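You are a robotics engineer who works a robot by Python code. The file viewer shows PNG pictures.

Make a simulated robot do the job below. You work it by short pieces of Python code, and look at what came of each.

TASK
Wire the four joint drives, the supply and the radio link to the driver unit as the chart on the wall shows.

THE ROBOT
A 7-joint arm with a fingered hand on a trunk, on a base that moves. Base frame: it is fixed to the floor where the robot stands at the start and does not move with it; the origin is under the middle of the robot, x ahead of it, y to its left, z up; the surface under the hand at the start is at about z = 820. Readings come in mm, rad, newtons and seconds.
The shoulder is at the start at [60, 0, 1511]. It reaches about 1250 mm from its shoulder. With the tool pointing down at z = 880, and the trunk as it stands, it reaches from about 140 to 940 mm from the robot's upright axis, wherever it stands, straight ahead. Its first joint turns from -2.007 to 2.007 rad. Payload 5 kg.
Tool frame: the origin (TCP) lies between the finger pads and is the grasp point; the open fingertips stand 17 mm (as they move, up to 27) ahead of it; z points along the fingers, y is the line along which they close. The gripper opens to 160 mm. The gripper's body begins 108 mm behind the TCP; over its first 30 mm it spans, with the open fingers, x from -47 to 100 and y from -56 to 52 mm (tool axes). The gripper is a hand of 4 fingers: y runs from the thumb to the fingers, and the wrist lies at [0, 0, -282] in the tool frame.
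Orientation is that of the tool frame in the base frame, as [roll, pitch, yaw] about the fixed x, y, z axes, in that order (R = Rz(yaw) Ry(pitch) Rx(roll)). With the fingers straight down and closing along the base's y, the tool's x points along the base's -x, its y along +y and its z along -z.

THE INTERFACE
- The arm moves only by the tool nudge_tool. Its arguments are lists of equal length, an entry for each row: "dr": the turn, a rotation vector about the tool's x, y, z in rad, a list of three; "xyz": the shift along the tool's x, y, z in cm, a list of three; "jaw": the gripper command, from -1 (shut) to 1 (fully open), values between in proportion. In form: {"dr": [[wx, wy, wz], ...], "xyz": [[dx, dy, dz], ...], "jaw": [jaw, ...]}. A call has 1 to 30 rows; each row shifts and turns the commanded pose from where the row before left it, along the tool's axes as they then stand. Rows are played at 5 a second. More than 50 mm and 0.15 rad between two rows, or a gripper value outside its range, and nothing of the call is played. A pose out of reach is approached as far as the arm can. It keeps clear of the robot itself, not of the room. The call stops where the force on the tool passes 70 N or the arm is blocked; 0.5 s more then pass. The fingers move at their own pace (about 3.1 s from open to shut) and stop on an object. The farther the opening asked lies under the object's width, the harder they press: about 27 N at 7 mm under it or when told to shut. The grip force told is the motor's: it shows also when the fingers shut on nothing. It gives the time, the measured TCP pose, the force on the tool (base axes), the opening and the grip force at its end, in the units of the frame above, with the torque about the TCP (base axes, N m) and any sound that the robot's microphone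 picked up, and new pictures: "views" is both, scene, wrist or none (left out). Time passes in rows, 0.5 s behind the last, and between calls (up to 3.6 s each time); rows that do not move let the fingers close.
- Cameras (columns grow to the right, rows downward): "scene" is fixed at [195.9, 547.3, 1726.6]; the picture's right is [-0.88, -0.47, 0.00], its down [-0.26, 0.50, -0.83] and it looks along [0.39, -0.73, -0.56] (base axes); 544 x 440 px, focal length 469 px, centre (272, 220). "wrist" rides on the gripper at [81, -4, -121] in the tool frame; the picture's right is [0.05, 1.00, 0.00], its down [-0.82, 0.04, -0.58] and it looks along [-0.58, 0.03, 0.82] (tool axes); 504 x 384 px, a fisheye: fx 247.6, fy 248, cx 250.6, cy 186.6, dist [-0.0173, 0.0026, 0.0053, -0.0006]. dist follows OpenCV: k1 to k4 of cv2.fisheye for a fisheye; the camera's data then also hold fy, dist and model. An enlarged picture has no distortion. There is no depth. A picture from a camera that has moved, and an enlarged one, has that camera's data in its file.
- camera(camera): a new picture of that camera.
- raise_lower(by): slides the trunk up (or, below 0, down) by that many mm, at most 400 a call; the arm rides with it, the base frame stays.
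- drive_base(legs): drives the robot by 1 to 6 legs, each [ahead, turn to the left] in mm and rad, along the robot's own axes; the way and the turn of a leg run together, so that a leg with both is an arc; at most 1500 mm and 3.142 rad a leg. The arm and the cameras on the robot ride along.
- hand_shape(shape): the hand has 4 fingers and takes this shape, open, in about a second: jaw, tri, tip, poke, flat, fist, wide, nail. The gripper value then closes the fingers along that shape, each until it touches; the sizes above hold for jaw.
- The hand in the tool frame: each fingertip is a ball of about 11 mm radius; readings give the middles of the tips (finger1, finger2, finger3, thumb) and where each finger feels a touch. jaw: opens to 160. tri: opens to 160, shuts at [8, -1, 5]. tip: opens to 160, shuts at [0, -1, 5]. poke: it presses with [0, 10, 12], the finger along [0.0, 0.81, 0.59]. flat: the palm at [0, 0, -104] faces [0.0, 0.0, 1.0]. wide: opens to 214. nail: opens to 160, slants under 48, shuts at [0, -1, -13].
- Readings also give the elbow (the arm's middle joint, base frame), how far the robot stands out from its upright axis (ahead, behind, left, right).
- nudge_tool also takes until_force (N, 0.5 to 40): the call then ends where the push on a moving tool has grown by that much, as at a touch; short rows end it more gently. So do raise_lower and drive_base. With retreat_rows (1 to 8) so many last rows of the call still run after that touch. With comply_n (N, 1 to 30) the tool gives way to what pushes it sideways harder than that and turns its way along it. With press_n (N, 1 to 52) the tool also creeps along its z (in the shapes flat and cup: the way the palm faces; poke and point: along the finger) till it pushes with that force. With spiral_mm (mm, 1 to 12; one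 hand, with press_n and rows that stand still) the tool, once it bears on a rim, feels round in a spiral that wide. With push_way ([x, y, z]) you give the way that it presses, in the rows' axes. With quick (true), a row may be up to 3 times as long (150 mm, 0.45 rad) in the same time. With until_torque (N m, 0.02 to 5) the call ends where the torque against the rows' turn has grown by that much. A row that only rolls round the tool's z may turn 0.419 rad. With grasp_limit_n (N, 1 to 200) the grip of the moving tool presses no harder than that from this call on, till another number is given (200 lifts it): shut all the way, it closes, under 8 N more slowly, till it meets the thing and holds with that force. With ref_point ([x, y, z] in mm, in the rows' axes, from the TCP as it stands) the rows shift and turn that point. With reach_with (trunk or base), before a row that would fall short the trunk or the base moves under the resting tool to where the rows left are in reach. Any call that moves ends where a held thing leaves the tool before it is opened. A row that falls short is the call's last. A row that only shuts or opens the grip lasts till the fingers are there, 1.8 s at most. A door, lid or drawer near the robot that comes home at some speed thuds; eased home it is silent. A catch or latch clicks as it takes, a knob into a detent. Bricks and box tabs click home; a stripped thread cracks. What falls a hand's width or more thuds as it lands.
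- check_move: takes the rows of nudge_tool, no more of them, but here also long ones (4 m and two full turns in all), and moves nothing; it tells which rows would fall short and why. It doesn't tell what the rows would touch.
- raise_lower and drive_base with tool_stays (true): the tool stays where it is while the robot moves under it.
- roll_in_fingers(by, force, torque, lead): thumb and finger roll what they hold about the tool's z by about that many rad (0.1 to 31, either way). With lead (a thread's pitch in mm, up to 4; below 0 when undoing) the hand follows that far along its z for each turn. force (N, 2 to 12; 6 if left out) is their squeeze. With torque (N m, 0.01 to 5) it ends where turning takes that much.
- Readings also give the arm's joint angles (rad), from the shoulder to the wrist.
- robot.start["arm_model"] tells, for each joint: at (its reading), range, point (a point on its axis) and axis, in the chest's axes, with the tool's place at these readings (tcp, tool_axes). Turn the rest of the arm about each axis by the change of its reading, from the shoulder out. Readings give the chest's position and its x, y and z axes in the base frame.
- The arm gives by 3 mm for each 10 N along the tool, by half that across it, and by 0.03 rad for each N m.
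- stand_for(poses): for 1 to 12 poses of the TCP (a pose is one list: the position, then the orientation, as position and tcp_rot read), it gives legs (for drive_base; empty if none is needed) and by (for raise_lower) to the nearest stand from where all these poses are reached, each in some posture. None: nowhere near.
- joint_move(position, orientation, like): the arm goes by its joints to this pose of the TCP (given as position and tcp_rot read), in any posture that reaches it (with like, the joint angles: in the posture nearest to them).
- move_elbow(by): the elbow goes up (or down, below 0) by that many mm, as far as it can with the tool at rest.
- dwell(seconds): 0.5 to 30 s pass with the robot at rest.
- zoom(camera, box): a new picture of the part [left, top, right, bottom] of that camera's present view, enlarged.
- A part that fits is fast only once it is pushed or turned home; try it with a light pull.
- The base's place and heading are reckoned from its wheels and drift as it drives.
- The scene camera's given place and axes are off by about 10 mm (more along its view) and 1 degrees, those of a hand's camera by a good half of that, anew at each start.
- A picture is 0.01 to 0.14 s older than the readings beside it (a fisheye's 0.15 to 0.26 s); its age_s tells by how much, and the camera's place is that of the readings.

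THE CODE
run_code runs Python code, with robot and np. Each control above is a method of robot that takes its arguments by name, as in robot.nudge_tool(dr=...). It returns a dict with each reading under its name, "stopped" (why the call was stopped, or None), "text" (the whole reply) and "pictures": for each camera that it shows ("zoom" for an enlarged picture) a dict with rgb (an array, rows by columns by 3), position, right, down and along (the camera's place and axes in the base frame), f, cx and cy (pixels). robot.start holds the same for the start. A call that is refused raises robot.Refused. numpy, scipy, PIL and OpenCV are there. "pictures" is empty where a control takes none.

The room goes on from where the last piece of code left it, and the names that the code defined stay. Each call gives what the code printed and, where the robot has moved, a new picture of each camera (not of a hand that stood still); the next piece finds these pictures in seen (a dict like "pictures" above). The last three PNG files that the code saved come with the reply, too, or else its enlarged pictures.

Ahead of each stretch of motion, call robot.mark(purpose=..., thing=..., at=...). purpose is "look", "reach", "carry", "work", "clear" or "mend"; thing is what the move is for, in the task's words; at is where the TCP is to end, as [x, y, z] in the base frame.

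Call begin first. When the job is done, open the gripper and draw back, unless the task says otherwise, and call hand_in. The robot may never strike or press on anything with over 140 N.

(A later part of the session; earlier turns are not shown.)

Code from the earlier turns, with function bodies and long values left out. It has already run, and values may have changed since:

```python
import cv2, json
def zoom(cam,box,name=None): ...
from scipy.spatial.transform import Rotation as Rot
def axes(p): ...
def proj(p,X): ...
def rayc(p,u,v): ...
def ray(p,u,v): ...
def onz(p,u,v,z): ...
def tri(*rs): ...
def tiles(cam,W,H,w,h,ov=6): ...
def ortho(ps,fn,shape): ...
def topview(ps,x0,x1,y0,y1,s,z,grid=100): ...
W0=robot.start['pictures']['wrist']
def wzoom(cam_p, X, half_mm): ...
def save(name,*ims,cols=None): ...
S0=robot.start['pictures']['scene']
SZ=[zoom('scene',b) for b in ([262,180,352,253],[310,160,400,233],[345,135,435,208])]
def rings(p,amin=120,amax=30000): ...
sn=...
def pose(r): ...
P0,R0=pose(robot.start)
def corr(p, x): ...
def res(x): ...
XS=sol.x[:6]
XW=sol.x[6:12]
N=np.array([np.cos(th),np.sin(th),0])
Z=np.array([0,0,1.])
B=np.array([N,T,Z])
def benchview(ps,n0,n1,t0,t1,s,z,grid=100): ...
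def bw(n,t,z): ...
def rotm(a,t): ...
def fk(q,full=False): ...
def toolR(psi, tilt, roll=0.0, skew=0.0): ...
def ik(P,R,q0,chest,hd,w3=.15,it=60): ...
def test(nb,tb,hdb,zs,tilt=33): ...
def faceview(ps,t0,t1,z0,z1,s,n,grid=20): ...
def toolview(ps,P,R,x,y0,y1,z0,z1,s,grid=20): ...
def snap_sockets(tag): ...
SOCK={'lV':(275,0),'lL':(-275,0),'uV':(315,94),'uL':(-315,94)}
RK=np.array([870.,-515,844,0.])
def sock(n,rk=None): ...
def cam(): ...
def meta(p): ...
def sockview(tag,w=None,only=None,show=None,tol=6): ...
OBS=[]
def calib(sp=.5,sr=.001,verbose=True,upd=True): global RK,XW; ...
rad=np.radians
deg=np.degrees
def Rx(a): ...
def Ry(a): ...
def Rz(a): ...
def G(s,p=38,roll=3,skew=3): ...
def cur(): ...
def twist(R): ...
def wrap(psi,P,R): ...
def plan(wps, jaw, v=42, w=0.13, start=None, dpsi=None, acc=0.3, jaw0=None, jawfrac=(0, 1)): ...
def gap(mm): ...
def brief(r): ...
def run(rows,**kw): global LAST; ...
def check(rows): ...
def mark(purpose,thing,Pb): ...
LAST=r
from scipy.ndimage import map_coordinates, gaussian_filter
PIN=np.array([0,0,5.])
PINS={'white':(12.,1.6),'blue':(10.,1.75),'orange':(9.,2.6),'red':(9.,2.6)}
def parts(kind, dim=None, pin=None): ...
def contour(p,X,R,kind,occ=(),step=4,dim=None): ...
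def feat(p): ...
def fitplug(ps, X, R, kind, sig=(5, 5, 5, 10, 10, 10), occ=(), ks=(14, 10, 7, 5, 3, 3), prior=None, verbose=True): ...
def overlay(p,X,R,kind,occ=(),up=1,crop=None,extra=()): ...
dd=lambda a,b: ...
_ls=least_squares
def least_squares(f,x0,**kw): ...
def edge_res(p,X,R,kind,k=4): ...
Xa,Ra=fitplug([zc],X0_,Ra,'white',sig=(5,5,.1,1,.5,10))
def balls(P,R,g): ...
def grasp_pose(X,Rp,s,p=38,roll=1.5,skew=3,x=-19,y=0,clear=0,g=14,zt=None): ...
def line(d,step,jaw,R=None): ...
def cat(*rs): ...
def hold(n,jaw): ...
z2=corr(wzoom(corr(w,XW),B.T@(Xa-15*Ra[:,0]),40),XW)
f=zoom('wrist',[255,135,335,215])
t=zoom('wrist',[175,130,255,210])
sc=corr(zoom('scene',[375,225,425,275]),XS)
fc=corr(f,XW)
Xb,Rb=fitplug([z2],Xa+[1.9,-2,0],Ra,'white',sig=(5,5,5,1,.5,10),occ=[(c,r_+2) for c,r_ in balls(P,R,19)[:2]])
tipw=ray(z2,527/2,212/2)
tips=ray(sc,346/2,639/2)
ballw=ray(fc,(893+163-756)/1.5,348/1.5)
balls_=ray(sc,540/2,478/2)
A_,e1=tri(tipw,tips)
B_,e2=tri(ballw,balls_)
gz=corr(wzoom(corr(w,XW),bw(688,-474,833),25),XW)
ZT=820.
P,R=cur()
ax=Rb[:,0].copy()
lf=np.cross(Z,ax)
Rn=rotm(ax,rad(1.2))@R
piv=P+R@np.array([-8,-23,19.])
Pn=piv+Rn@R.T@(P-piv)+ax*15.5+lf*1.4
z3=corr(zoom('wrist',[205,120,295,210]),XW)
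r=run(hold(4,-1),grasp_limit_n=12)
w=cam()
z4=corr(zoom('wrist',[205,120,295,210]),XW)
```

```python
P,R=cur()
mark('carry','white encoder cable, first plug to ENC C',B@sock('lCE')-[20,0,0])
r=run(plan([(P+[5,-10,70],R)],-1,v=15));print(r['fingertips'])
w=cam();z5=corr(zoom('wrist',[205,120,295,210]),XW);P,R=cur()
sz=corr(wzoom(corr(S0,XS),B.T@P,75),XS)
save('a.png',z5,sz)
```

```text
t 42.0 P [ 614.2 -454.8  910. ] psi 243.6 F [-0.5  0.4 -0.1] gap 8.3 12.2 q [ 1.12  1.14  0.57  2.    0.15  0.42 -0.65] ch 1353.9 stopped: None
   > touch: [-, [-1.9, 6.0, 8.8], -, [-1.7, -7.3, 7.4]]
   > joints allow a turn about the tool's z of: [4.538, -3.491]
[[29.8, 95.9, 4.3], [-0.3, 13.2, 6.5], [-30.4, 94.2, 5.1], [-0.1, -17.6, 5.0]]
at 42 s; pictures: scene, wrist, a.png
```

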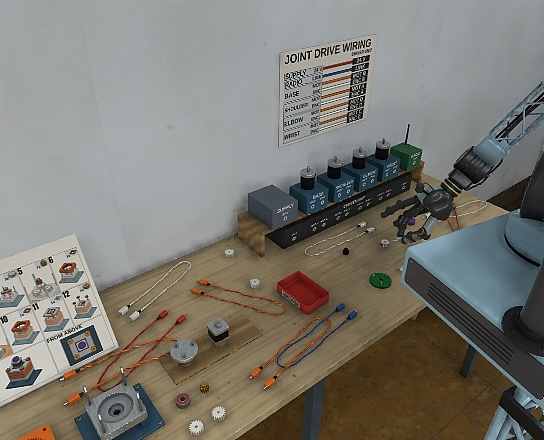

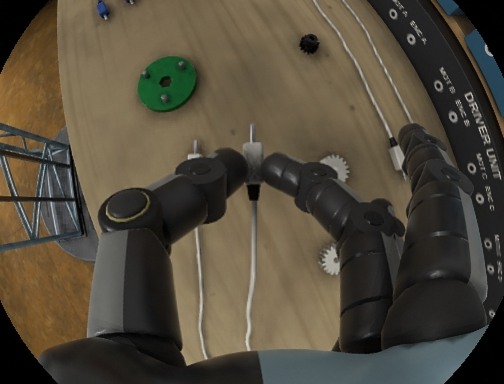

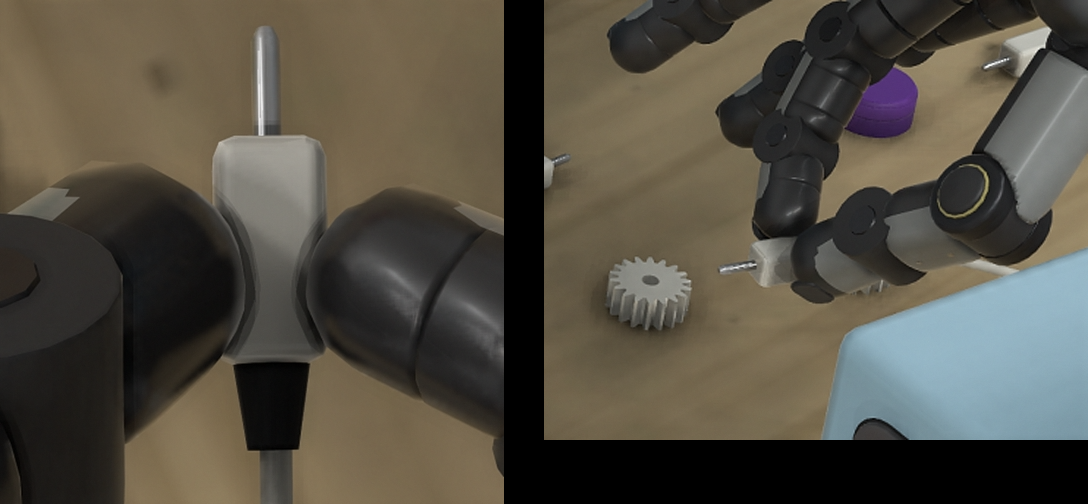

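```python
r=robot.camera(camera='wrist');print(r['text']);w=r['pictures']['wrist']
P_,R_=pose(LAST)
im=toolview([corr(w,XW)],P_,R_,41.5,-20,160,-130,30,4);im=cv2.convertScaleAbs(im,alpha=2)
save('a.png',im)
print(robot.check_move(**hold(1,-1))['text'])
```

```text
taken
every row is in reach
fingertips at the last pose, as now bent (base frame): [[454.0, -725.0, 926.0], [384.0, -675.0, 905.0], [417.0, -753.0, 888.0], [364.0, -652.0, 907.0]]
at 42 s; pictures: scene, wrist, a.png
```

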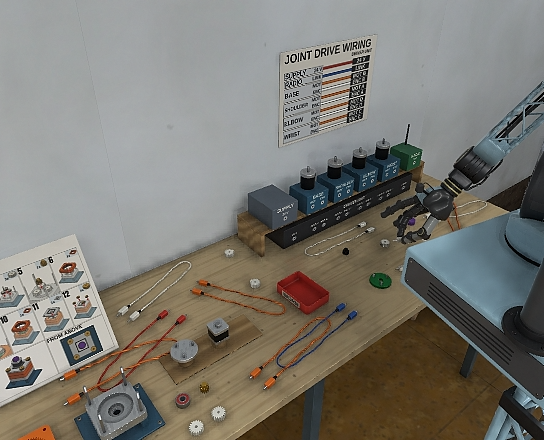

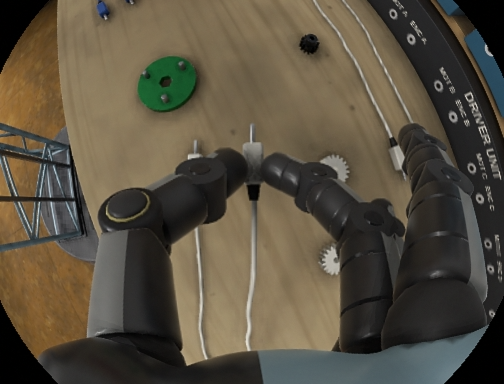

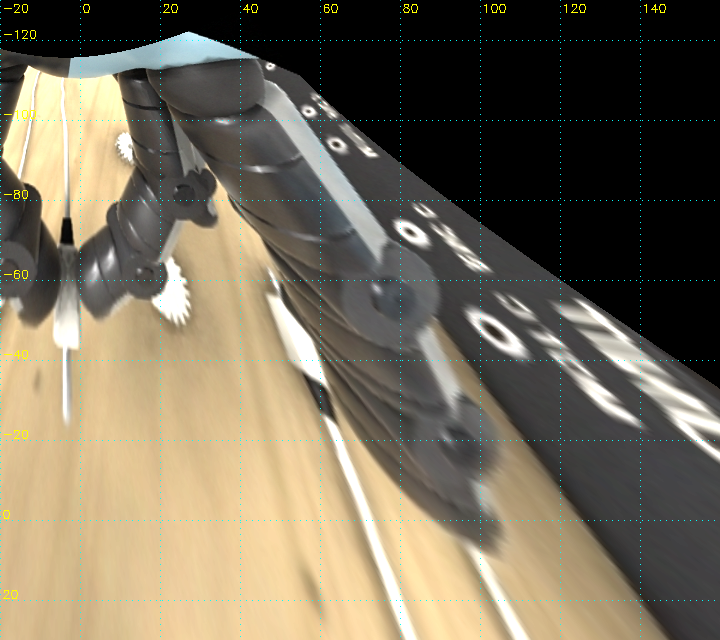

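```python
def calib_scene():
    global XS
    Sx={}
    for p,ns in zip(SZ,sn):
        for r_,n in zip(rings(p),ns): Sx.setdefault(n,[]).append(rayc(p,r_[0],r_[1]))
    def res(x):
        c=corr(S0,x);A=axes(c);r=list(x[:3]/10)+list(x[3:]/.02)
        for n,o in Sx.items():
            d=A@(sock(n)-c['position']);r+=list((d/np.linalg.norm(d)-np.mean(o,0))/.0001)
        return np.array(r)
    s=least_squares(res,XS,x_scale='jac');XS=s.x;print('scene',s.cost,XS[:3],deg(XS[3:]))
v=sockview('lift1',w=w,tol=14);v['tcp']=pose(LAST);s=calib(sp=1,sr=.003);calib_scene()
def occl(P,R,g=8.3): 
    o=[]
    for a,b,r_ in(((0,g/2+10,6),(0,g/2+30,-16),12),((0,-g/2-13,4),(0,-g/2-24,-18),14),((0,g/2+30,-16),(0,58,-53),13),((0,-g/2-24,-18),(0,-60,-50),15)):
        for f_ in(0,.33,.66,1): o.append((P+R@(np.array(a)*(1-f_)+np.array(b)*f_),r_+1.5))
    return o
P,R=cur()
z5=corr(zoom('wrist',[205,120,295,210]),XW);sz=corr(wzoom(corr(S0,XS),B.T@P,60),XS)
Rp=R@G(-1,38,.3,3).T;Xp=P+R@PIN+Rp@np.array([18,0,-9])
Xh,Rh=fitplug([z5],Xp,Rp,'white',sig=(3,3,3,2,2,3),occ=occl(P,R))
print('in tool',R.T@(Xh-P),R.T@Rh[:,0]*100)
save('a.png',overlay(z5,Xh,Rh,'white',occl(P,R),up=2),overlay(sz,Xh,Rh,'white',occl(P,R),up=2))
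```

```text
lift1 3 zooms ['lAE', 'lAM', 'lBE', 'lBM', 'lCE', 'lCM', 'lDM', 'lV']
cost 37.3 n=42 XW [-2.11  3.76  1.79] [ 0.1  -0.15  0.26] sd [0.91 1.33 4.  ] [0.1  0.16 0.27] RK [ 872.53 -515.21  845.6 ] -0.22 sd [1.27 1.97 3.97]
   stand [-0.07  0.07 -0.12] [ 0.06 -0.02  0.05]
   low [ 0.    0.18 -0.27] [0.04 0.03 0.09]
   pre1 [ 0.88  1.   -0.16] [ 0.06  0.04 -0.49]
   lift1 [-0.95 -1.05  0.7 ] [-0.15 -0.08  0.24]
scene 1.731571820809968 [-3.6 -3.4 -7.2] [ 0.7  0.6 -0.1]
plug [ 622.1 -434.5  898.2] roll,pitch,yaw [-0.7  1.2 66.9] rms 0.33 sd [0.07 0.08 0.44 1.13 0.95 0.14]
in tool [ 9.8 -2.  22.7] [77.3 -5.8 63.2]
at 42 s; pictures: none, as the robot has not moved
```

View /workdir/runs/start0/a.png

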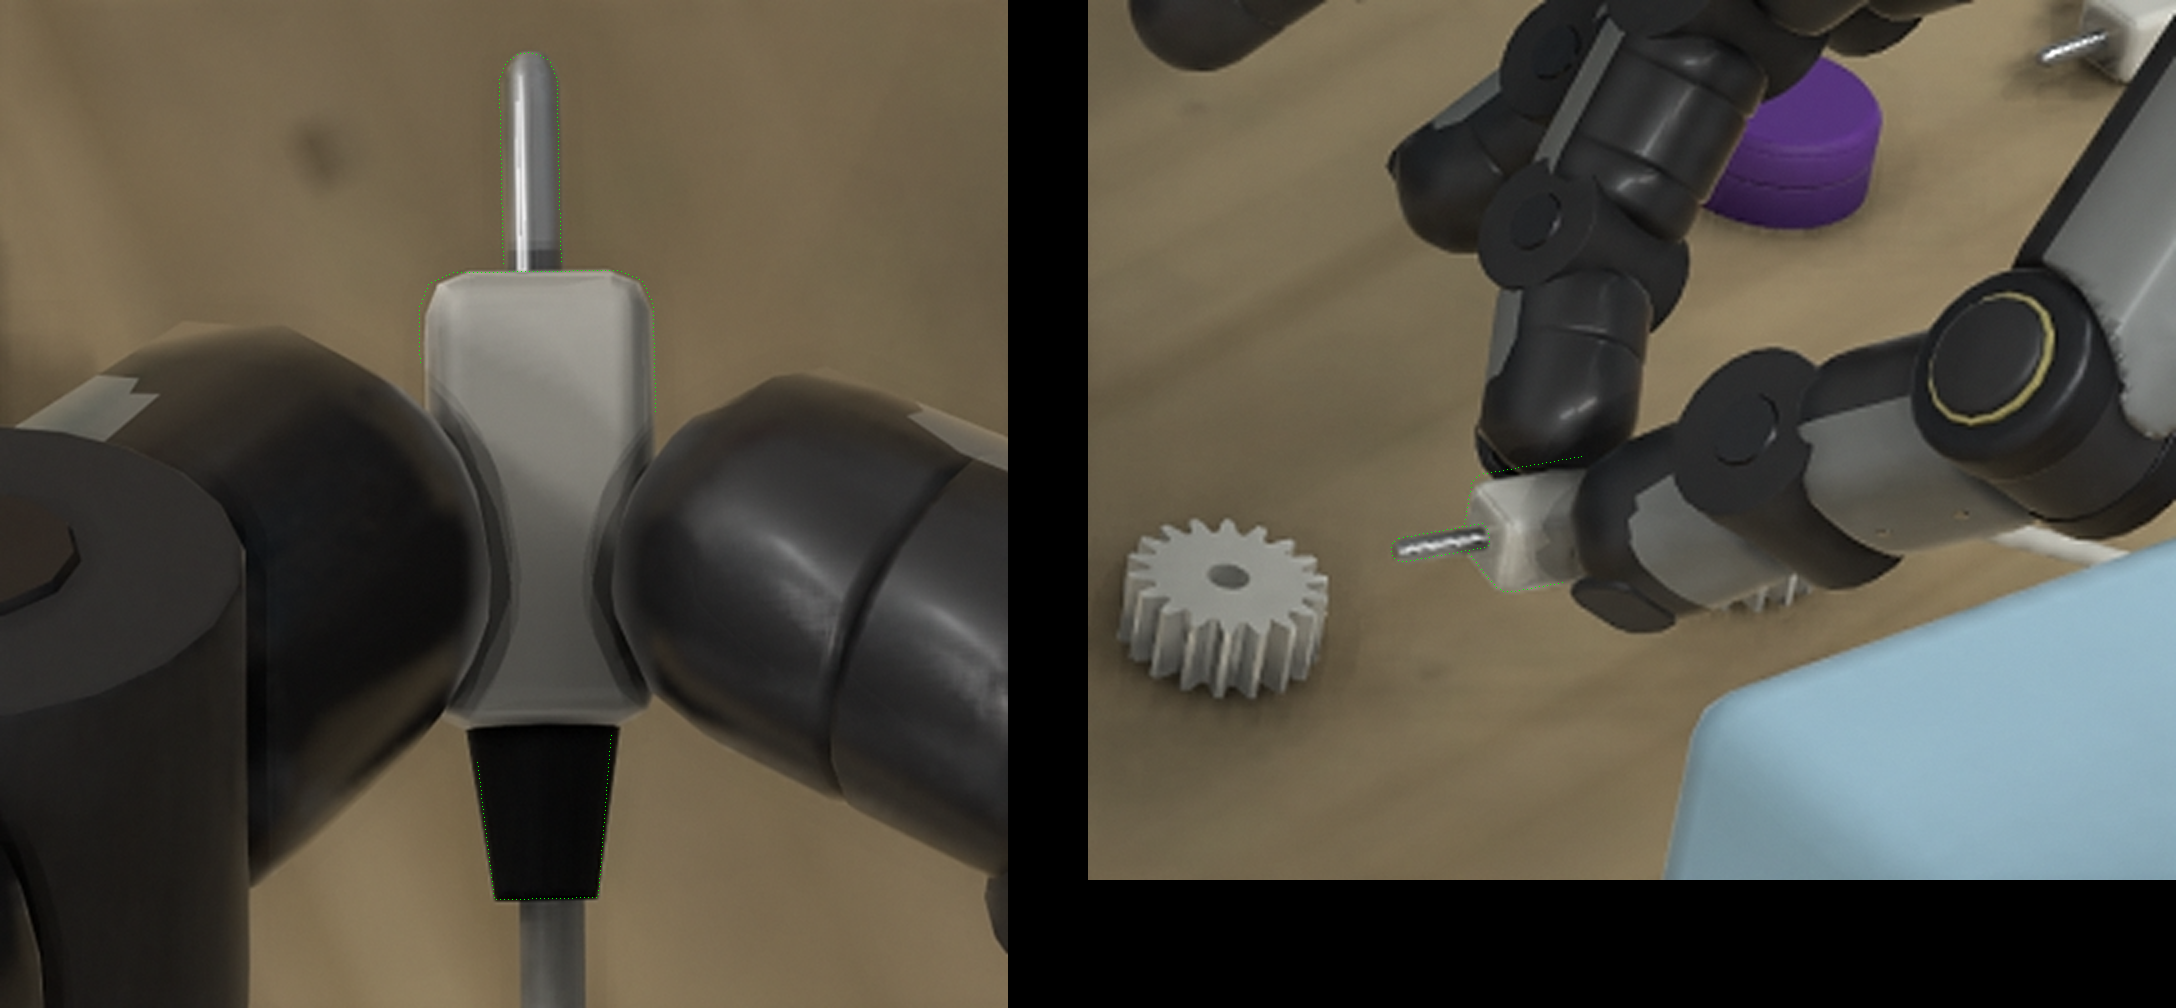

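```python
HX=R.T@(Xh-P);HR=R.T@Rh
def tool_for(X,Rp): Rt=Rp@HR.T;return X-Rt@HX,Rt
def SB(n): return B@sock(n)
Pt,Rt=tool_for(SB('lCE')+[-14-35,0,8],Rx(-15))
rows=plan([([640,-520,1000],None),([730,-595,965],None),(Pt,Rt)],-1,v=35);c=check(rows)
if 'every row is in reach' in c['text']:
    r=run(rows,grasp_limit_n=8);print(r['fingertips'])
    P,R=cur();save('a.png',wzoom(corr(S0,XS),B.T@P,160),zoom('wrist',[205,100,295,210]))
```

```text
14 rows: every row is in reach
fingertips at the last pose, as now bent (base frame): [[469.0, -957.0, 905.0], [485.0, -881.0, 864.0], [425.0, -943.0, 866.0], [498.0, -854.0, 858.0]]
t 45.3 P [ 802.1 -588.2  865.4] psi 181.7 F [-0.7  0.5 -0.3] gap 8.3 8.2 q [ 1.17  1.5   0.9   1.91  0.4  -0.7  -0.29] ch 1352.0 stopped: None
   > touch: [-, [-1.9, 6.1, 8.2], -, [-2.6, -6.8, 6.6]]
   > joints allow a turn about the tool's z of: [1.222, -5.76]
[[29.7, 93.8, 3.6], [0.0, 14.3, 6.0], [-30.6, 93.8, 4.0], [-0.1, -17.6, 5.0]]
at 45 s; pictures: scene, wrist, a.png
```

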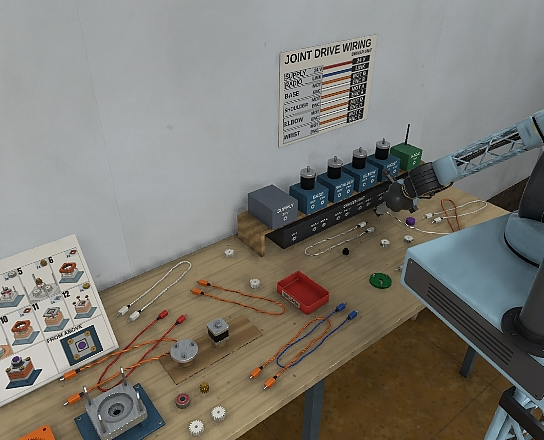

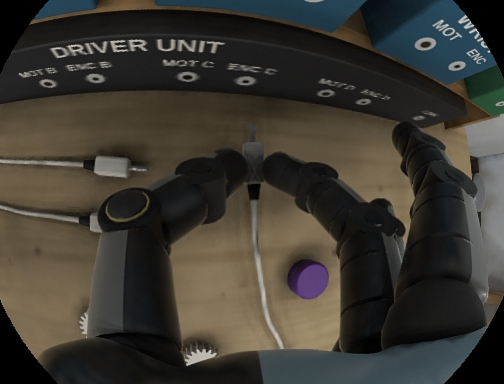

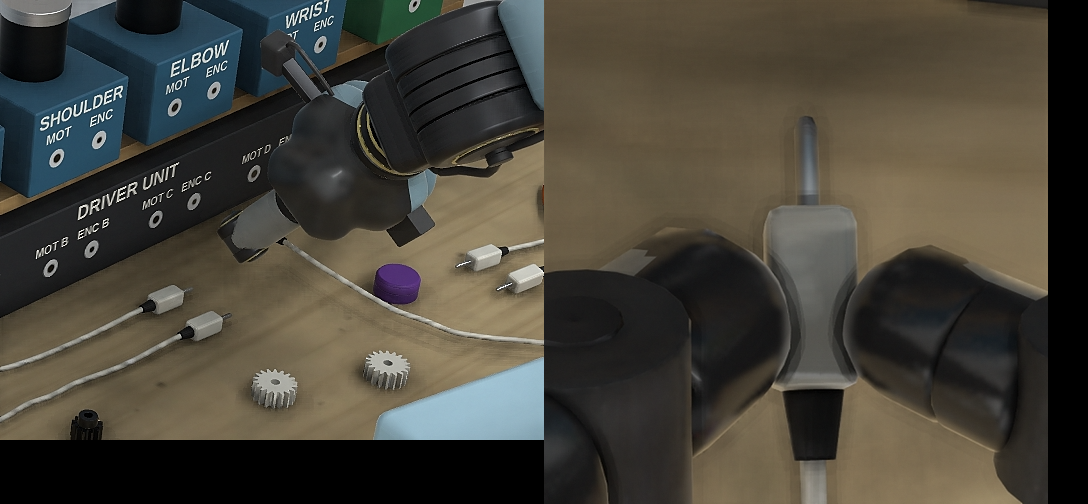

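```python
v=sockview('stand1',tol=10);v['tcp']=pose(LAST);s=calib(sp=1,sr=.004);calib_scene()
P,R=cur()
r=run(cat(line([5,0,-7],3,gap(4.2)),hold(4,gap(4.2))),grasp_limit_n=12);print(r['fingertips'])
```

```text
stand1 7 zooms ['lBE', 'lBM', 'lCE', 'lCM', 'lDE', 'lDM', 'lL', 'uL', 'uWE', 'uWM']
cost 37.9 n=52 XW [-2.06  3.71  1.98] [ 0.11 -0.16  0.25] sd [0.73 0.75 2.23] [0.11 0.13 0.24] RK [ 872.52 -515.13  845.4 ] -0.22 sd [0.81 1.31 2.21]
   low [ 0.02  0.2  -0.32] [0.05 0.05 0.1 ]
   pre1 [ 0.83  1.14 -0.1 ] [ 0.08  0.05 -0.5 ]
   lift1 [-0.92 -1.22  0.48] [-0.18 -0.11  0.26]
   stand1 [-0.02 -0.02  0.21] [ 0.02 -0.03  0.03]
scene 1.7202056482717567 [-3.6 -3.2 -7.2] [ 0.7  0.6 -0.1]
t 46.7 P [ 806.9 -589.5  858.5] psi 181.8 F [ 0.8 -0.1  0. ] gap 7.5 11.9 q [ 1.16  1.51  0.9   1.89  0.39 -0.69 -0.29] ch 1352.0 stopped: None
   > mean force: [0.13, -0.05, 0.22]
   > touch: [-, [-2.5, 6.1, 8.2], -, [-2.5, -7.1, 7.5]]
   > joints allow a turn about the tool's z of: [1.047, -5.76]
[[30.2, 94.5, 4.7], [-0.3, 13.3, 6.1], [-30.6, 93.8, 4.0], [-0.3, -15.6, 4.4]]
at 47 s; pictures: scene, wrist, 148_zoom.png, 149_zoom.png, 150_zoom.png
```

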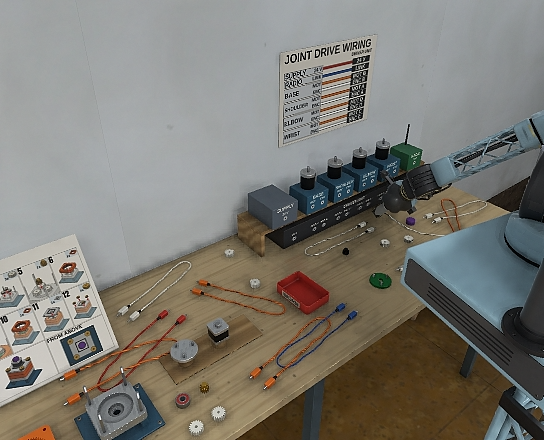

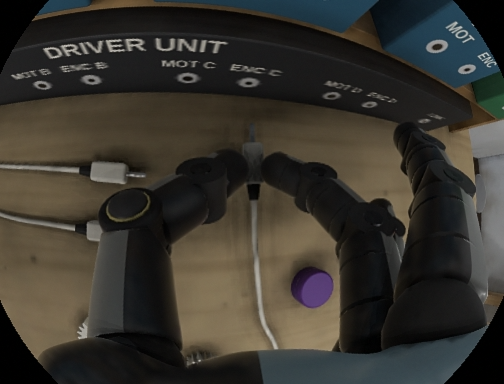

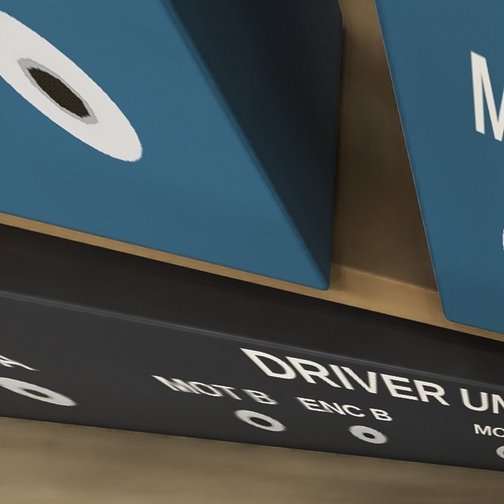

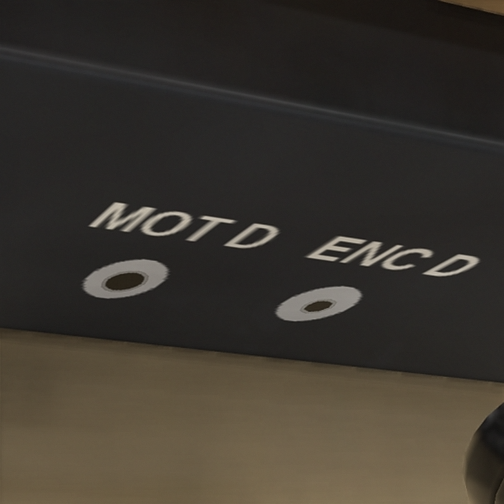

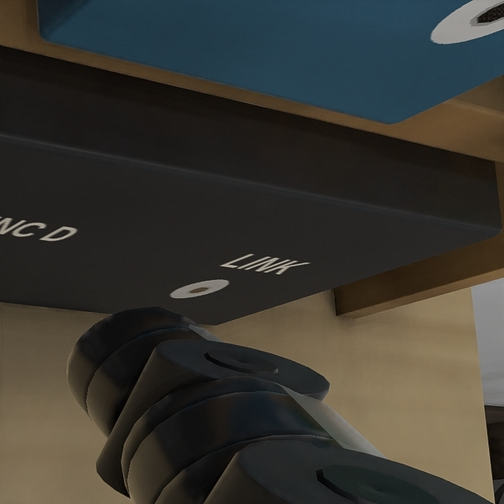

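```python
def rings(p,amin=100,amax=40000):
    g=gaussian_filter(p['rgb'].astype('f4').min(2),.7);out=[]
    for thr in (105,80,135,62,50):
        b=(g>thr).astype('u1');cs,hi=cv2.findContours(b,cv2.RETR_CCOMP,cv2.CHAIN_APPROX_NONE)
        if hi is None: continue
        for i,c in enumerate(cs):
            if hi[0][i][3]!=-1 or hi[0][i][2]==-1 or len(c)<20: continue
            a=cv2.contourArea(c)
            if not amin<a<amax or c.min()<1 or c[:,0,0].max()>g.shape[1]-2 or c[:,0,1].max()>g.shape[0]-2: continue
            e=cv2.fitEllipse(c);ae=np.pi*e[1][0]*e[1][1]/4
            if abs(a/ae-1)>.035: continue
            ch=[];j=hi[0][i][2]
            while j!=-1: ch.append(cs[j]);j=hi[0][j][0]
            h=max(ch,key=cv2.contourArea)
            if len(h)<5: continue
            eh=cv2.fitEllipse(h);ra=cv2.contourArea(h)/a
            if not .03<ra<.4 or np.hypot(eh[0][0]-e[0][0],eh[0][1]-e[0][1])>.15*e[1][0]: continue
            if any(np.hypot(o[0]-e[0][0],o[1]-e[0][1])<8 for o in out): continue
            out.append((e[0][0]+.5,e[0][1]+.5,e[1][0]+1,e[1][1]+1,eh[1][1]-1))
    return sorted(out)
def ringdir(c,A,X):
    C=A@(X-c['position']);n=A@N;d=C*C[2]-7.2**2*(np.array([0,0,1.])-n*n[2]);return d/np.linalg.norm(d)
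def calib(sp=1.,sr=.004,verbose=True):
    global XW,RK
    def res(x):
        xw=x[:6];rk=x[6:10];r=list(xw[:3]/4)+list(xw[3:]/.007)
        for i,v in enumerate(OBS):
            e=x[10+6*i:16+6*i];r+=list(e[:3]/sp)+list(e[3:]/sr)
            c=corr(corr(v['cam'],xw),e);A=axes(c)
            for n,o in v['obs'].items(): r+=list((ringdir(c,A,sock(n,rk))-o)/.0004)
        return np.array(r)
    s=_ls(res,np.r_[XW,RK,np.zeros(6*len(OBS))],x_scale='jac',loss='soft_l1',f_scale=2)
    XW=s.x[:6].copy();RK=s.x[6:10].copy();f=lambda a:np.array2string(np.array(a),precision=2)
    print('cost %.1f n=%d'%(s.cost,sum(len(v['obs']) for v in OBS)),'XW',f(s.x[:3]),f(deg(s.x[3:6])),'RK',f(s.x[6:9]),f(deg(s.x[9])))
    if verbose:
        for i,v in enumerate(OBS): e=s.x[10+6*i:16+6*i];print('  ',v['tag'],f(e[:3]),f(deg(e[3:])))
def sockview(tag,w=None,near=None,show=None,tol=8,mx=7):
    w=w or cam();wc=corr(w,XW);todo={}
    for n in SOCK:
        X=sock(n);v=X-wc['position'];d=np.linalg.norm(v)
        if (v@axes(wc)[2])/d<.55 or (v@N)/d<.12: continue
        uv=proj(wc,X)
        if 12<uv[0]<492 and 10<uv[1]<374: todo[n]=uv
    obs={};zs=[];ref=sock(near) if near else wc['position']
    while todo and len(zs)<mx:
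        n=min(todo,key=lambda k:np.linalg.norm(sock(k)-ref))
        nr=[k for k in todo if abs(todo[k]-todo[n]).max()<72 and k[:2]==n[:2]];c=np.mean([todo[k] for k in nr],0)
        h=max(42,max(abs(todo[k]-c).max() for k in nr)+24)
        z=zoom('wrist',[int(max(0,c[0]-h)),int(max(0,c[1]-h*.6)),int(min(504,c[0]+h)),int(min(384,c[1]+h*.6))]);zs.append(z)
        for k in nr: todo.pop(k)
        for rg in rings(z):
            rc=rayc(z,rg[0],rg[1]);d=rc@axes(wc)
            k=min(SOCK,key=lambda k:np.linalg.norm(np.cross(sock(k)-wc['position'],d)))
            if np.linalg.norm(np.cross(sock(k)-wc['position'],d))<tol and (k not in obs or z['f']>obs[k][1]): obs[k]=(rc,z['f'])
    v=dict(tag=tag,cam=meta(w),obs={k:o[0] for k,o in obs.items()},tcp=pose(LAST))
    if obs: OBS.append(v)
    if show and zs: save(show,*zs[:6],cols=3)
    return v
def pnp(v):
    c0=corr(v['cam'],XW)
    def res(e):
        c=corr(c0,e*[1,1,1,.01,.01,.01]);A=axes(c);r=list(e[:3]/1.2)+list(e[3:]/.4)
        for n,o in v['obs'].items():
            q=(ringdir(c,A,sock(n))-o)/.0004;l=np.linalg.norm(q);r+=list(q*np.sqrt(np.log1p((l/2.5)**2))*2.5/max(l,1e-9))
        return np.array(r)
    s=least_squares(res,np.zeros(6));e=s.x*[1,1,1,.01,.01,.01]
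    print('pnp',sorted(v['obs']),'cost %.1f'%s.cost,'shift',B@(e[:3]@axes(c0)),'turn',np.array2string(deg(e[3:]),precision=2));return e
def hand_spheres(g=8,spare='in'):
    S=[]
    def cap(a,b,ra,rb,nm,k=5):
        for f_ in np.linspace(0,1,k): S.append((np.array(a,float)*(1-f_)+np.array(b,float)*f_,ra*(1-f_)+rb*f_,nm))
    h=g/2
    cap((0,h+10,6),(0,h+29,-16),11,11,'f2');cap((0,h+29,-16),(0,55+h*.3,-53),11,12,'f2');cap((0,55+h*.3,-53),(0,37,-110),12,13,'f2')
    cap((0,-h-12.5,4.5),(0,-h-23,-18),13,13,'th');cap((0,-h-23,-18),(0,-56-h*.4,-50),13,15,'th');cap((0,-56-h*.4,-50),(0,-33,-108),15,16,'th')
    for x in(-7,0,7): S.append((np.array([x,-h-14.5,18.]),1.3,'thnail'));S.append((np.array([x*.85,h+8.5,17.7]),1.2,'f2nail'))
    for x in(-30.3,30.3):
        for md in (['in','out'] if spare=='both' else [spare]):
            J=[(94,4.3),(93,-19),(78,-56),(37,-110)] if md=='in' else [(124,-14.5),(111,-29),(89,-62),(37,-110)]
            for a,b,ra,rb in zip(J[:-1],J[1:],(11,11,12),(11,12,13)): cap((x,*a),(x,*b),ra,rb,'spare')
            for dx in(-6,6): S.append((np.array([x+dx,*((101,14.3) if md=='in' else (134,-11))]),1.2,'sparenail'))
    for x in(-30,0,30):
        for y in(-34,0,32):
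            for z_ in(-122,-148): S.append((np.array([x,y,z_],float),21,'palm'))
    for z_ in(-128,-150): S.append((np.array([-56,0,z_],float),13,'box'))
    S.append((np.array([90,-2,-138.]),17,'cam'))
    for z_,r_ in((-190,33),(-230,45),(-282,52)): S.append((np.array([0,0,z_],float),r_,'wrist'))
    return np.array([s[0] for s in S]),np.array([s[1] for s in S]),[s[2] for s in S]
PLUGGED={}
def boxes():
    n0,t0,z0=RK[:3];bx={'driver':((0,90),(-317,317),(-24,47.7)),'shelf':((10,150),(-388,388),(58,70)),'legL':((10,150),(376,388),(-24,70)),'legR':((10,150),(-388,-376),(-24,70)),'table':((-437,160),(-500,2000),(-60,-24.3)),'wall':((160,200),(-2000,2000),(-100,900)),'supply':((0,115),(265,365),(70,141)),'radio':((0,80),(-355,-275),(70,137))}
    for c in(180,60,-60,-180): bx['drv%d'%c]=((0,90),(c-45,c+45),(70,137));bx['mot%d'%c]=((22,68),(c-23,c+23),(137,215))
    for k in PLUGGED:
        t,z_=SOCK[k];bx['P'+k]=((-26,0),(t-6.8,t+6.8),(z_-6.8,z_+6.8));bx['B'+k]=((-42,-26),(t-3.5,t+3.5),(z_-4,z_+3.5))
    return bx
def clearance(P,R,g=8,spare='in',top=4,pr=True):
    C,rr,nm=hand_spheres(g,spare);W=(C@R.T+P-RK[:3])@rotm([0,0,1],RK[3]);out={}
    for k,b in boxes().items():
        b=np.array(b,float);q=np.maximum(b[:,0]-W,W-b[:,1]);d=np.linalg.norm(np.maximum(q,0),axis=1)+np.minimum(q.max(1),0)-rr
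        for i in np.argsort(d)[:12]: out[(nm[i],k)]=min(out.get((nm[i],k),1e9),d[i])
    o=sorted(out.items(),key=lambda a:a[1])[:top]
    if pr: print('   clear:',', '.join('%s/%s %.1f'%(*a,b) for a,b in o))
    return o[0][1]
OBS=[o for o in OBS if o['tag']!='stand1' or True]
v=sockview('stand1b',near='lCE',show='b.png');calib();calib_scene();e=pnp(v)
P,R=cur();z6=corr(corr(zoom('wrist',[205,115,295,205]),XW),e)
Xh,Rh=fitplug([z6],P+R@HX,R@HR,'white',sig=(3,3,3,2,2,3),occ=occl(P,R))
print('in tool',R.T@(Xh-P),R.T@Rh[:,0]*100,'tip-socket',Xh+14*Rh[:,0]-SB('lCE'))
save('a.png',overlay(z6,Xh,Rh,'white',occl(P,R),up=2))
for roll in(0,15,20,22,24):
    for yaw in(0,4,8):
        print(roll,yaw,end='');clearance(*tool_for(SB('lCE'),Rz(-yaw)@Rx(-roll)),top=3)
```

```text
cost 42.7 n=61 XW [-2.19  4.05  1.87] [ 0.1  -0.14  0.2 ] RK [ 872.78 -514.79  845.59] -0.15
   stand [-0.16  0.08 -0.16] [0.07 0.01 0.05]
   low [-0.1   0.2  -0.39] [0.06 0.06 0.09]
   pre1 [ 0.99  0.84 -0.14] [ 0.11  0.08 -0.53]
   lift1 [-0.8  -1.55  0.45] [-0.15 -0.07  0.23]
   stand1 [ 0.02 -0.81 -0.41] [-0.01 -0.07 -0.  ]
   stand1b [-0.03  1.41  0.82] [-0.05 -0.05  0.07]
scene 274078.3919765255 [ 142.5 -641.5 -340.5] [-18.8  -5.8  -7.2]
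pnp ['lBE', 'lBM', 'lCE', 'lCM', 'lDE', 'lDM', 'lL', 'uWE', 'uWM'] cost 3.6 shift [-1.3 -0.2 -0.9] turn [-0.05 -0.05  0.07]
plug [ 827.7 -591.8  846.7] roll,pitch,yaw [-14.3   0.2   0. ] rms 0.30 sd [0.09 0.13 0.39 1.2  0.91 0.14]
in tool [ 8.4 -1.9 22.4] [77.  -6.  63.5] tip-socket [-30.9  -1.    1.1]
0 0   clear: sparenail/driver -10.7, spare/driver -9.9, sparenail/table -0.4
0 4   clear: sparenail/driver -3.4, spare/driver -3.2, sparenail/table -0.4
0 8   clear: sparenail/table -0.4, thnail/driver 0.5, spare/table 1.4
15 0   clear: spare/driver -8.1, sparenail/driver -1.4, spare/shelf 2.5
15 4   clear: spare/driver -3.4, sparenail/driver -0.4, thnail/driver 1.7
15 8   clear: thnail/driver 0.5, spare/driver 2.4, sparenail/driver 2.7
20 0   clear: spare/drv-180 -1.6, spare/driver -0.9, spare/shelf 0.1
20 4   clear: spare/driver 1.1, thnail/driver 1.7, spare/drv-180 2.2
20 8   clear: thnail/driver 0.6, th/driver 2.7, spare/driver 5.0
22 0   clear: spare/drv-180 -3.8, sparenail/shelf -0.6, spare/shelf 0.1
22 4   clear: spare/drv-180 0.5, thnail/driver 1.7, spare/driver 3.5
22 8   clear: thnail/driver 0.6, th/driver 2.6, spare/drv-180 4.4
24 0   clear: spare/drv-180 -5.5, sparenail/shelf -0.6, spare/shelf 0.1
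24 4   clear: spare/drv-180 -1.6, thnail/driver 1.7, th/driver 4.0
24 8   clear: thnail/driver 0.6, th/driver 2.6, spare/drv-180 2.6
at 47 s; pictures: b.png, a.png
```

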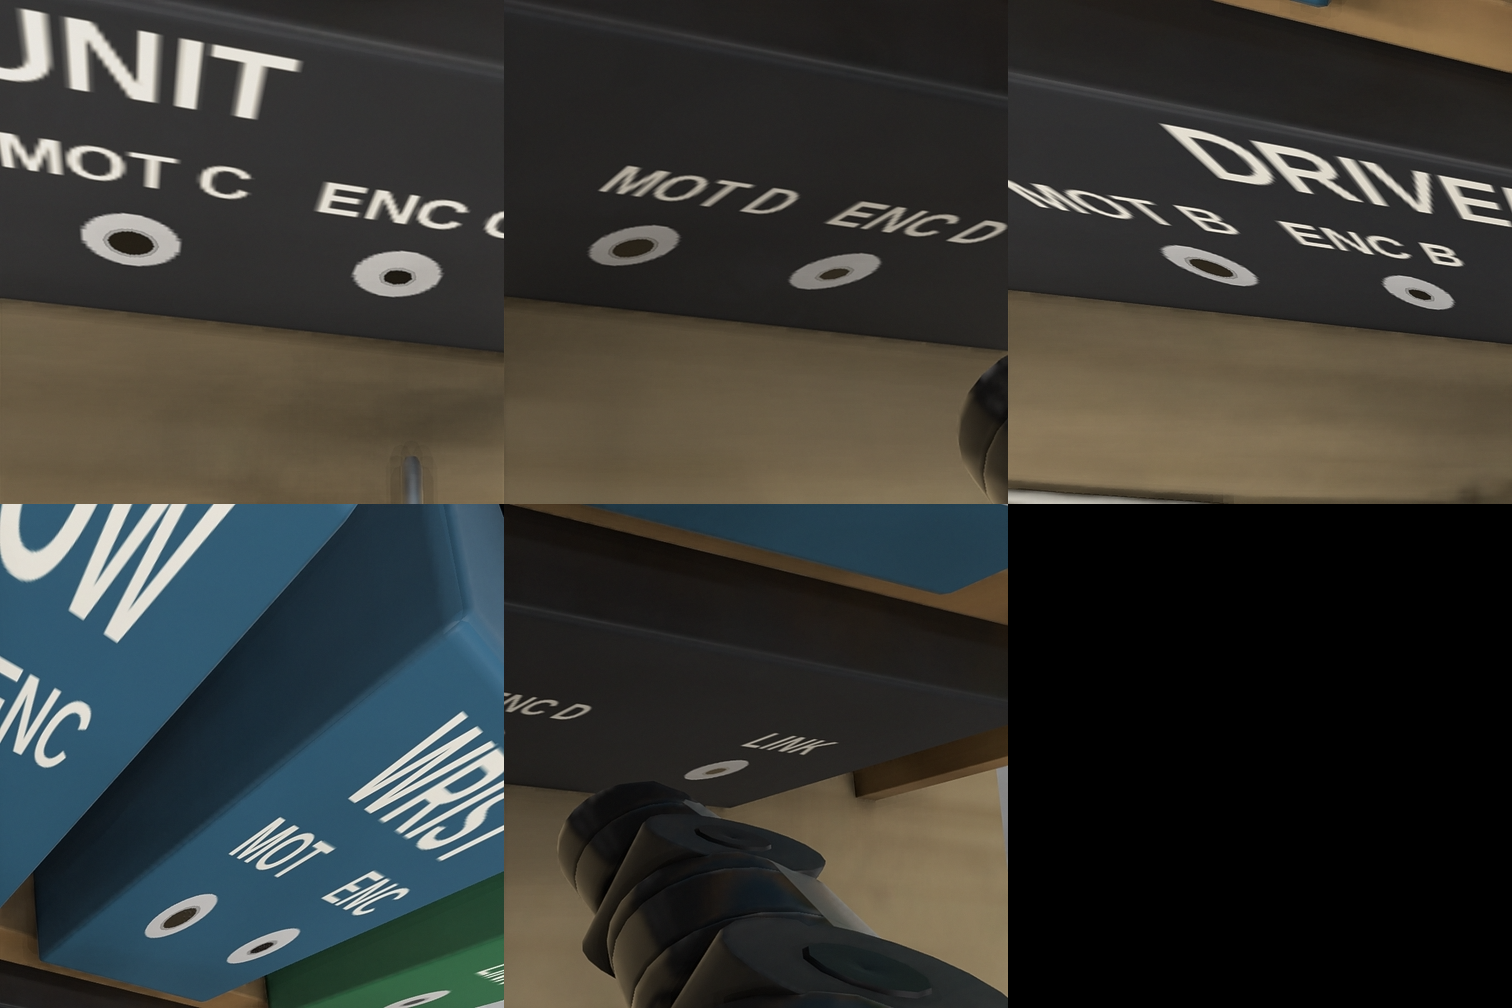

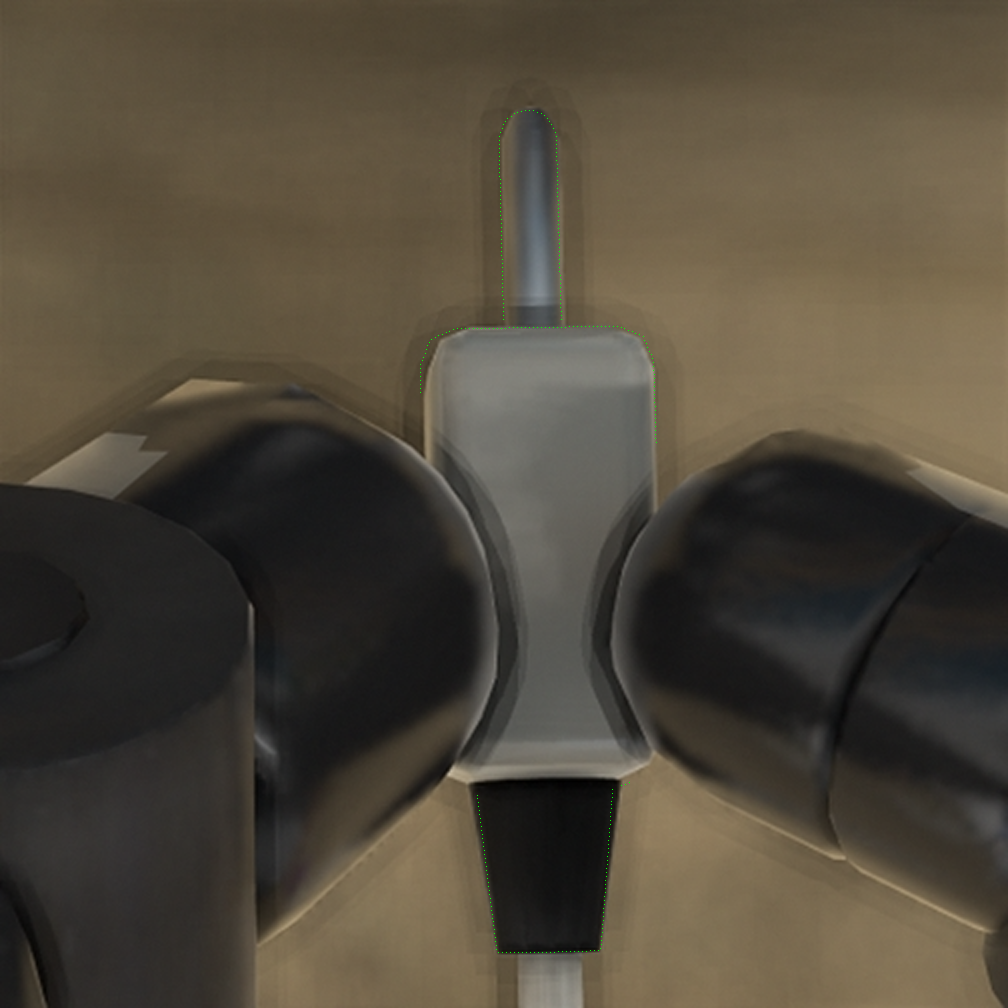

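```python
XS=np.r_[-3.6,-3.2,-7.2,rad([.7,.6,-.1])]
def calib_scene():
    global XS
    Sx={}
    for p in SZ:
        pc=corr(p,XS)
        for r_ in rings(p):
            k=min(SOCK,key=lambda k:np.linalg.norm(proj(pc,sock(k))-r_[:2]))
            if np.linalg.norm(proj(pc,sock(k))-r_[:2])<9: Sx.setdefault(k,[]).append(rayc(p,r_[0],r_[1]))
    def res(x):
        c=corr(S0,x);A=axes(c);r=list(x[:3]/10)+list(x[3:]/.02)
        for n,o in Sx.items():
            d=A@(sock(n)-c['position']);r+=list((d/np.linalg.norm(d)-np.mean(o,0))/.0001)
        return np.array(r)
    s=_ls(res,XS,x_scale='jac');XS=s.x;print('scene',len(Sx),s.cost,XS[:3],deg(XS[3:]))
calib_scene()
for v in OBS:
    P_,R_=v['tcp'];c=v['cam'];e=pnp(v);ct=corr(corr(c,XW),e)
    print(v['tag'],'cam in tool: reported',np.array2string(R_.T@(c['position']-P_),precision=2),'seen',np.array2string(R_.T@(ct['position']-P_),precision=2),'seen pos',B@ct['position'],'rot',np.array2string(deg(Rot.from_matrix(axes(c)@R_@(axes(W0)@R0).T).as_rotvec()),precision=2))
```

```text
scene 20 1.8336004136589896 [-2.3 -3.  -7.7] [ 0.7  0.6 -0.1]
pnp ['lAE', 'lAM', 'lBE', 'lBM', 'lCE', 'lCM', 'lL', 'lV', 'uBE', 'uBM', 'uEM', 'uL', 'uSE', 'uSM', 'uV'] cost 1.2 shift [ 0.1 -0.2  0.2] turn [0.07 0.01 0.05]
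stand cam in tool: reported [  79.58   -3.1  -120.88] seen [  75.11   -5.26 -121.88] seen pos [ 467.  -537.  1249.2] rot [ 0.06 -0.04 -0.07]
pnp ['lAE', 'lAM', 'lBE', 'lBM', 'lL', 'lV', 'uBE', 'uBM', 'uSE', 'uSM', 'uWE', 'uWM'] cost 8.0 shift [-0.1  0.2  0.2] turn [0.04 0.03 0.1 ]
low cam in tool: reported [  81.21   -4.4  -119.6 ] seen [  76.76   -6.18 -120.6 ] seen pos [ 466.8 -537.8 1089.5] rot [ 0.05  0.02 -0.04]
pnp ['lAE', 'lAM', 'lBE', 'lBM', 'lCE', 'lCM', 'lV'] cost 7.8 shift [ 0.5 -0.9  0.3] turn [ 0.07  0.09 -0.5 ]
pre1 cam in tool: reported [  80.2   -3.4 -120.5] seen [  75.42   -4.52 -121.89] seen pos [ 583.8 -448.8 1017.5] rot [0.06 0.05 0.18]
pnp ['lAE', 'lAM', 'lBE', 'lBM', 'lCE', 'lCM', 'lDM', 'lV'] cost 7.1 shift [ 0.   1.3 -0.7] turn [-0.09 -0.08  0.18]
lift1 cam in tool: reported [  82.05   -4.89 -119.96] seen [  78.07   -7.43 -119.54] seen pos [ 601.4 -462.2 1052.2] rot [ 0.05 -0.11  0.18]
pnp ['lBE', 'lBM', 'lCE', 'lCM', 'lDE', 'lDM', 'lL', 'uL', 'uWE', 'uWM'] cost 2.8 shift [0.8 0.1 0.5] turn [-0.02 -0.07 -0.  ]
stand1 cam in tool: reported [  80.18   -2.62 -120.38] seen [  76.59   -4.61 -121.07] seen pos [ 785.2 -547.4 1001.8] rot [ 0.1  -0.01  0.07]
pnp ['lBE', 'lBM', 'lCE', 'lCM', 'lDE', 'lDM', 'lL', 'uWE', 'uWM'] cost 3.6 shift [-1.3 -0.2 -0.9] turn [-0.05 -0.05  0.07]
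stand1b cam in tool: reported [  82.71   -4.62 -120.  ] seen [  76.59   -6.53 -120.95] seen pos [ 790.1 -546.9  994.3] rot [ 0.03 -0.12  0.05]
at 47 s; pictures: none, as the robot has not moved
```

```python
Am=np.mean([axes(v['cam'])@v['tcp'][1] for v in OBS],0)
M0=dict(position=np.array([81,-3.9,-120.4]),right=Am[0],down=Am[1],along=Am[2])
def tool_from_cam(c):
    m=corr(M0,XW);R=axes(c).T@axes(m);return B@(c['position']-R@m['position']),B@R
def look_in(name,kind,sig=(1.5,1.5,1.5,1.5,1.5,2),box=[205,115,295,205],show='a.png',g=8,mx=4):
    global HX,HR,EST,ZL
    v=sockview(name,near=name,mx=mx);e=pnp(v);zr=zoom('wrist',box);z=corr(corr(zr,XW),e);P,R=tool_from_cam(z);EST=(P,R);ZL=z
    X,Rp=fitplug([z],P+R@HX,R@HR,kind,sig=sig,occ=occl(P,R,g));HX=R.T@(X-P);HR=R.T@Rp
    tip=X+PINS[kind][0]*Rp[:,0];print('in tool',HX,HR[:,0]*100,'tip-socket',np.array2string(tip-SB(name),precision=2))
    if show: save(show,overlay(z,X,Rp,kind,occl(P,R,g),up=2,extra=[SB(name)]))
    return X,Rp
HX=np.array([9.7,-1.9,22.6])
Xh,Rh=look_in('lCE','white',show=None)
RKR=lambda:rotm([0,0,1],RK[3])
Pt,Rt=tool_for(SB('lCE')+[-14-4,0,0],RKR()@Rx(-20.5));clearance(Pt,Rt)
r=run(plan([(Pt,Rt)],gap(4.2),v=10,w=.04,start=EST));print(r['fingertips'])
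Xh,Rh=look_in('lCE','white',box=[200,100,300,200])
```

```text
pnp ['lBE', 'lBM', 'lCE', 'lCM', 'lDE', 'lDM', 'uWE', 'uWM'] cost 3.1 shift [-1.3 -0.1 -0.8] turn [-0.09 -0.03  0.09]
plug [ 827.7 -591.8  846.7] roll,pitch,yaw [-14.6   0.3  -0. ] rms 0.30 sd [0.09 0.13 0.38 1.1  0.85 0.14]
in tool [ 8.4 -1.3 22.2] [77.  -6.1 63.5] tip-socket [-30.9   -1.04   1.07]
   clear: spare/drv-180 10.3, thnail/table 10.6, spare/driver 10.6, sparenail/driver 11.8
t 48.2 P [ 832.6 -587.   855.9] psi 183.7 F [ 0.2 -0.  -0.2] gap 7.5 11.5 q [ 1.09  1.54  0.9   1.86  0.34 -0.81 -0.29] ch 1351.6 stopped: None
   > touch: [-, [-1.7, 6.0, 9.0], -, [-1.8, -5.8, 8.3]]
   > joints allow a turn about the tool's z of: [1.047, -5.76]
[[30.2, 94.5, 4.7], [-0.3, 13.3, 6.1], [-30.6, 93.8, 4.0], [-0.3, -15.6, 4.4]]
pnp ['lBE', 'lCE', 'lCM', 'lDE', 'lDM', 'uEE'] cost 3.5 shift [-0.7 -0.2  1. ] turn [-0.12 -0.31 -0.  ]
plug [ 854.8 -590.7  845.1] roll,pitch,yaw [-20.5  -0.7  -0.1] rms 0.33 sd [0.17 0.25 0.59 1.05 0.95 0.14]
in tool [ 8.4 -1.2 22.4] [77.6 -5.9 62.8] tip-socket [-3.81  0.04 -0.27]
at 48 s; pictures: scene, wrist, a.png
```

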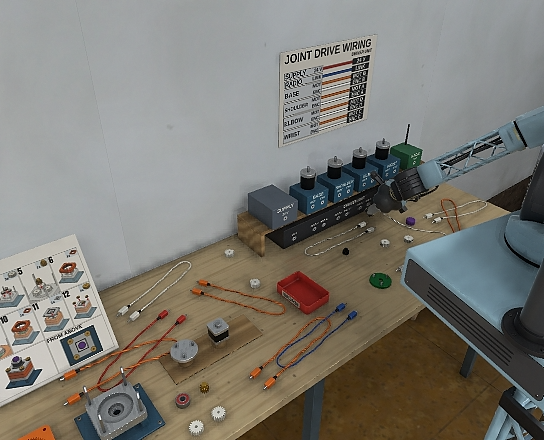

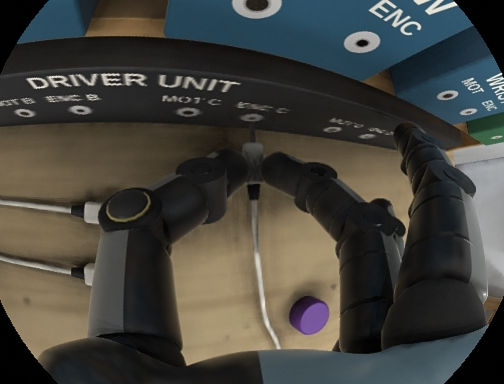

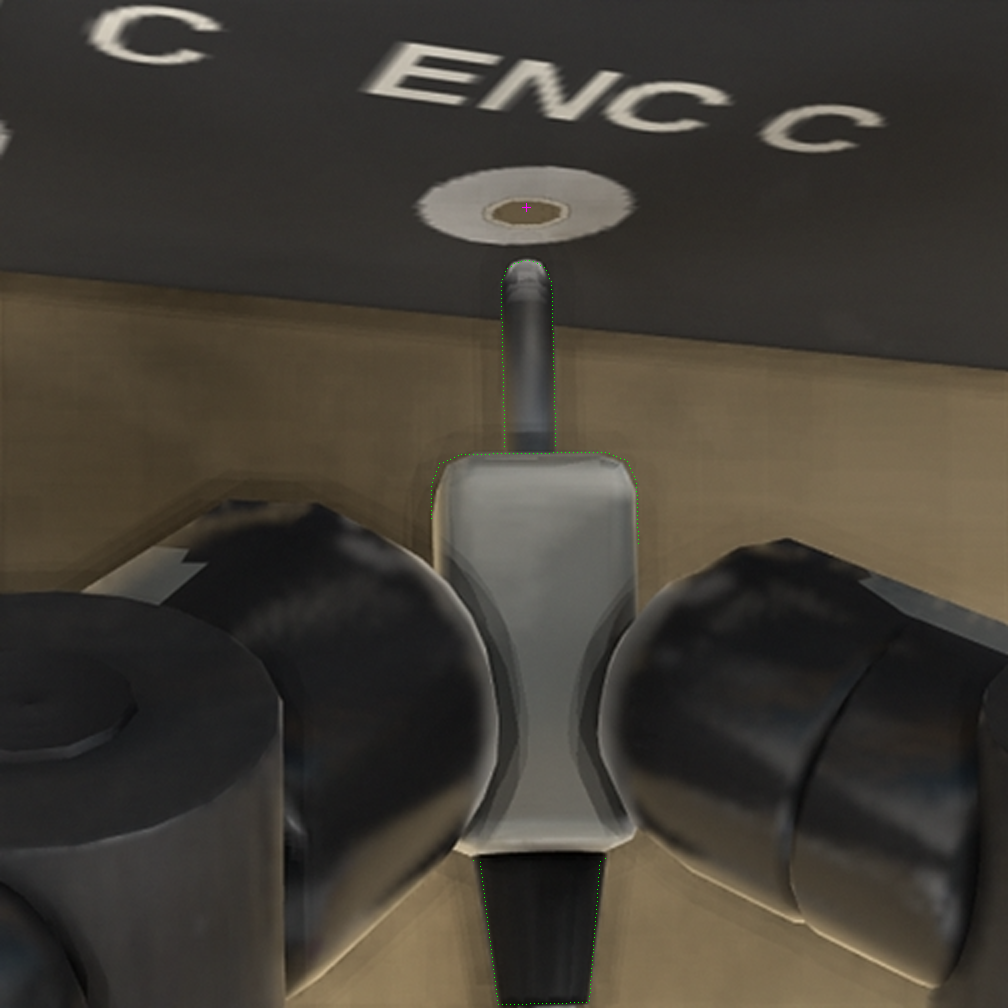

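```python
mark('work','white encoder plug into ENC C',tool_for(SB('lCE'),Rx(-20.5))[0])
r=run(line([11.5,0,.2],1.15,gap(4.2),EST[1]),until_force=4);print(r['ft_torque'])
z=zoom('wrist',[200,100,300,200]);save('a.png',cv2.resize(z['rgb'],None,fx=2,fy=2))
```

```text
t 50.8 P [ 841.2 -587.6  856.7] psi 183.7 F [-0.4 -0.4  0.1] gap 7.5 11.5 q [ 1.07  1.54  0.9   1.84  0.35 -0.8  -0.29] ch 1351.6 stopped: stopped in row 11: the force on the tool changed by as much as was asked; the commanded pose now lies on the row's line, as far along as the tool got
   > touch: [-, [-1.7, 6.1, 8.4], -, [-2.4, -7.1, 8.0]]
   > joints allow a turn about the tool's z of: [1.047, -5.76]
   > stopped in row 11: the force on the tool changed by as much as was asked; the commanded pose now lies on the row's line, as far along as the tool got
[0.06, -0.01, 0.03]
at 51 s; pictures: scene, wrist, a.png
```

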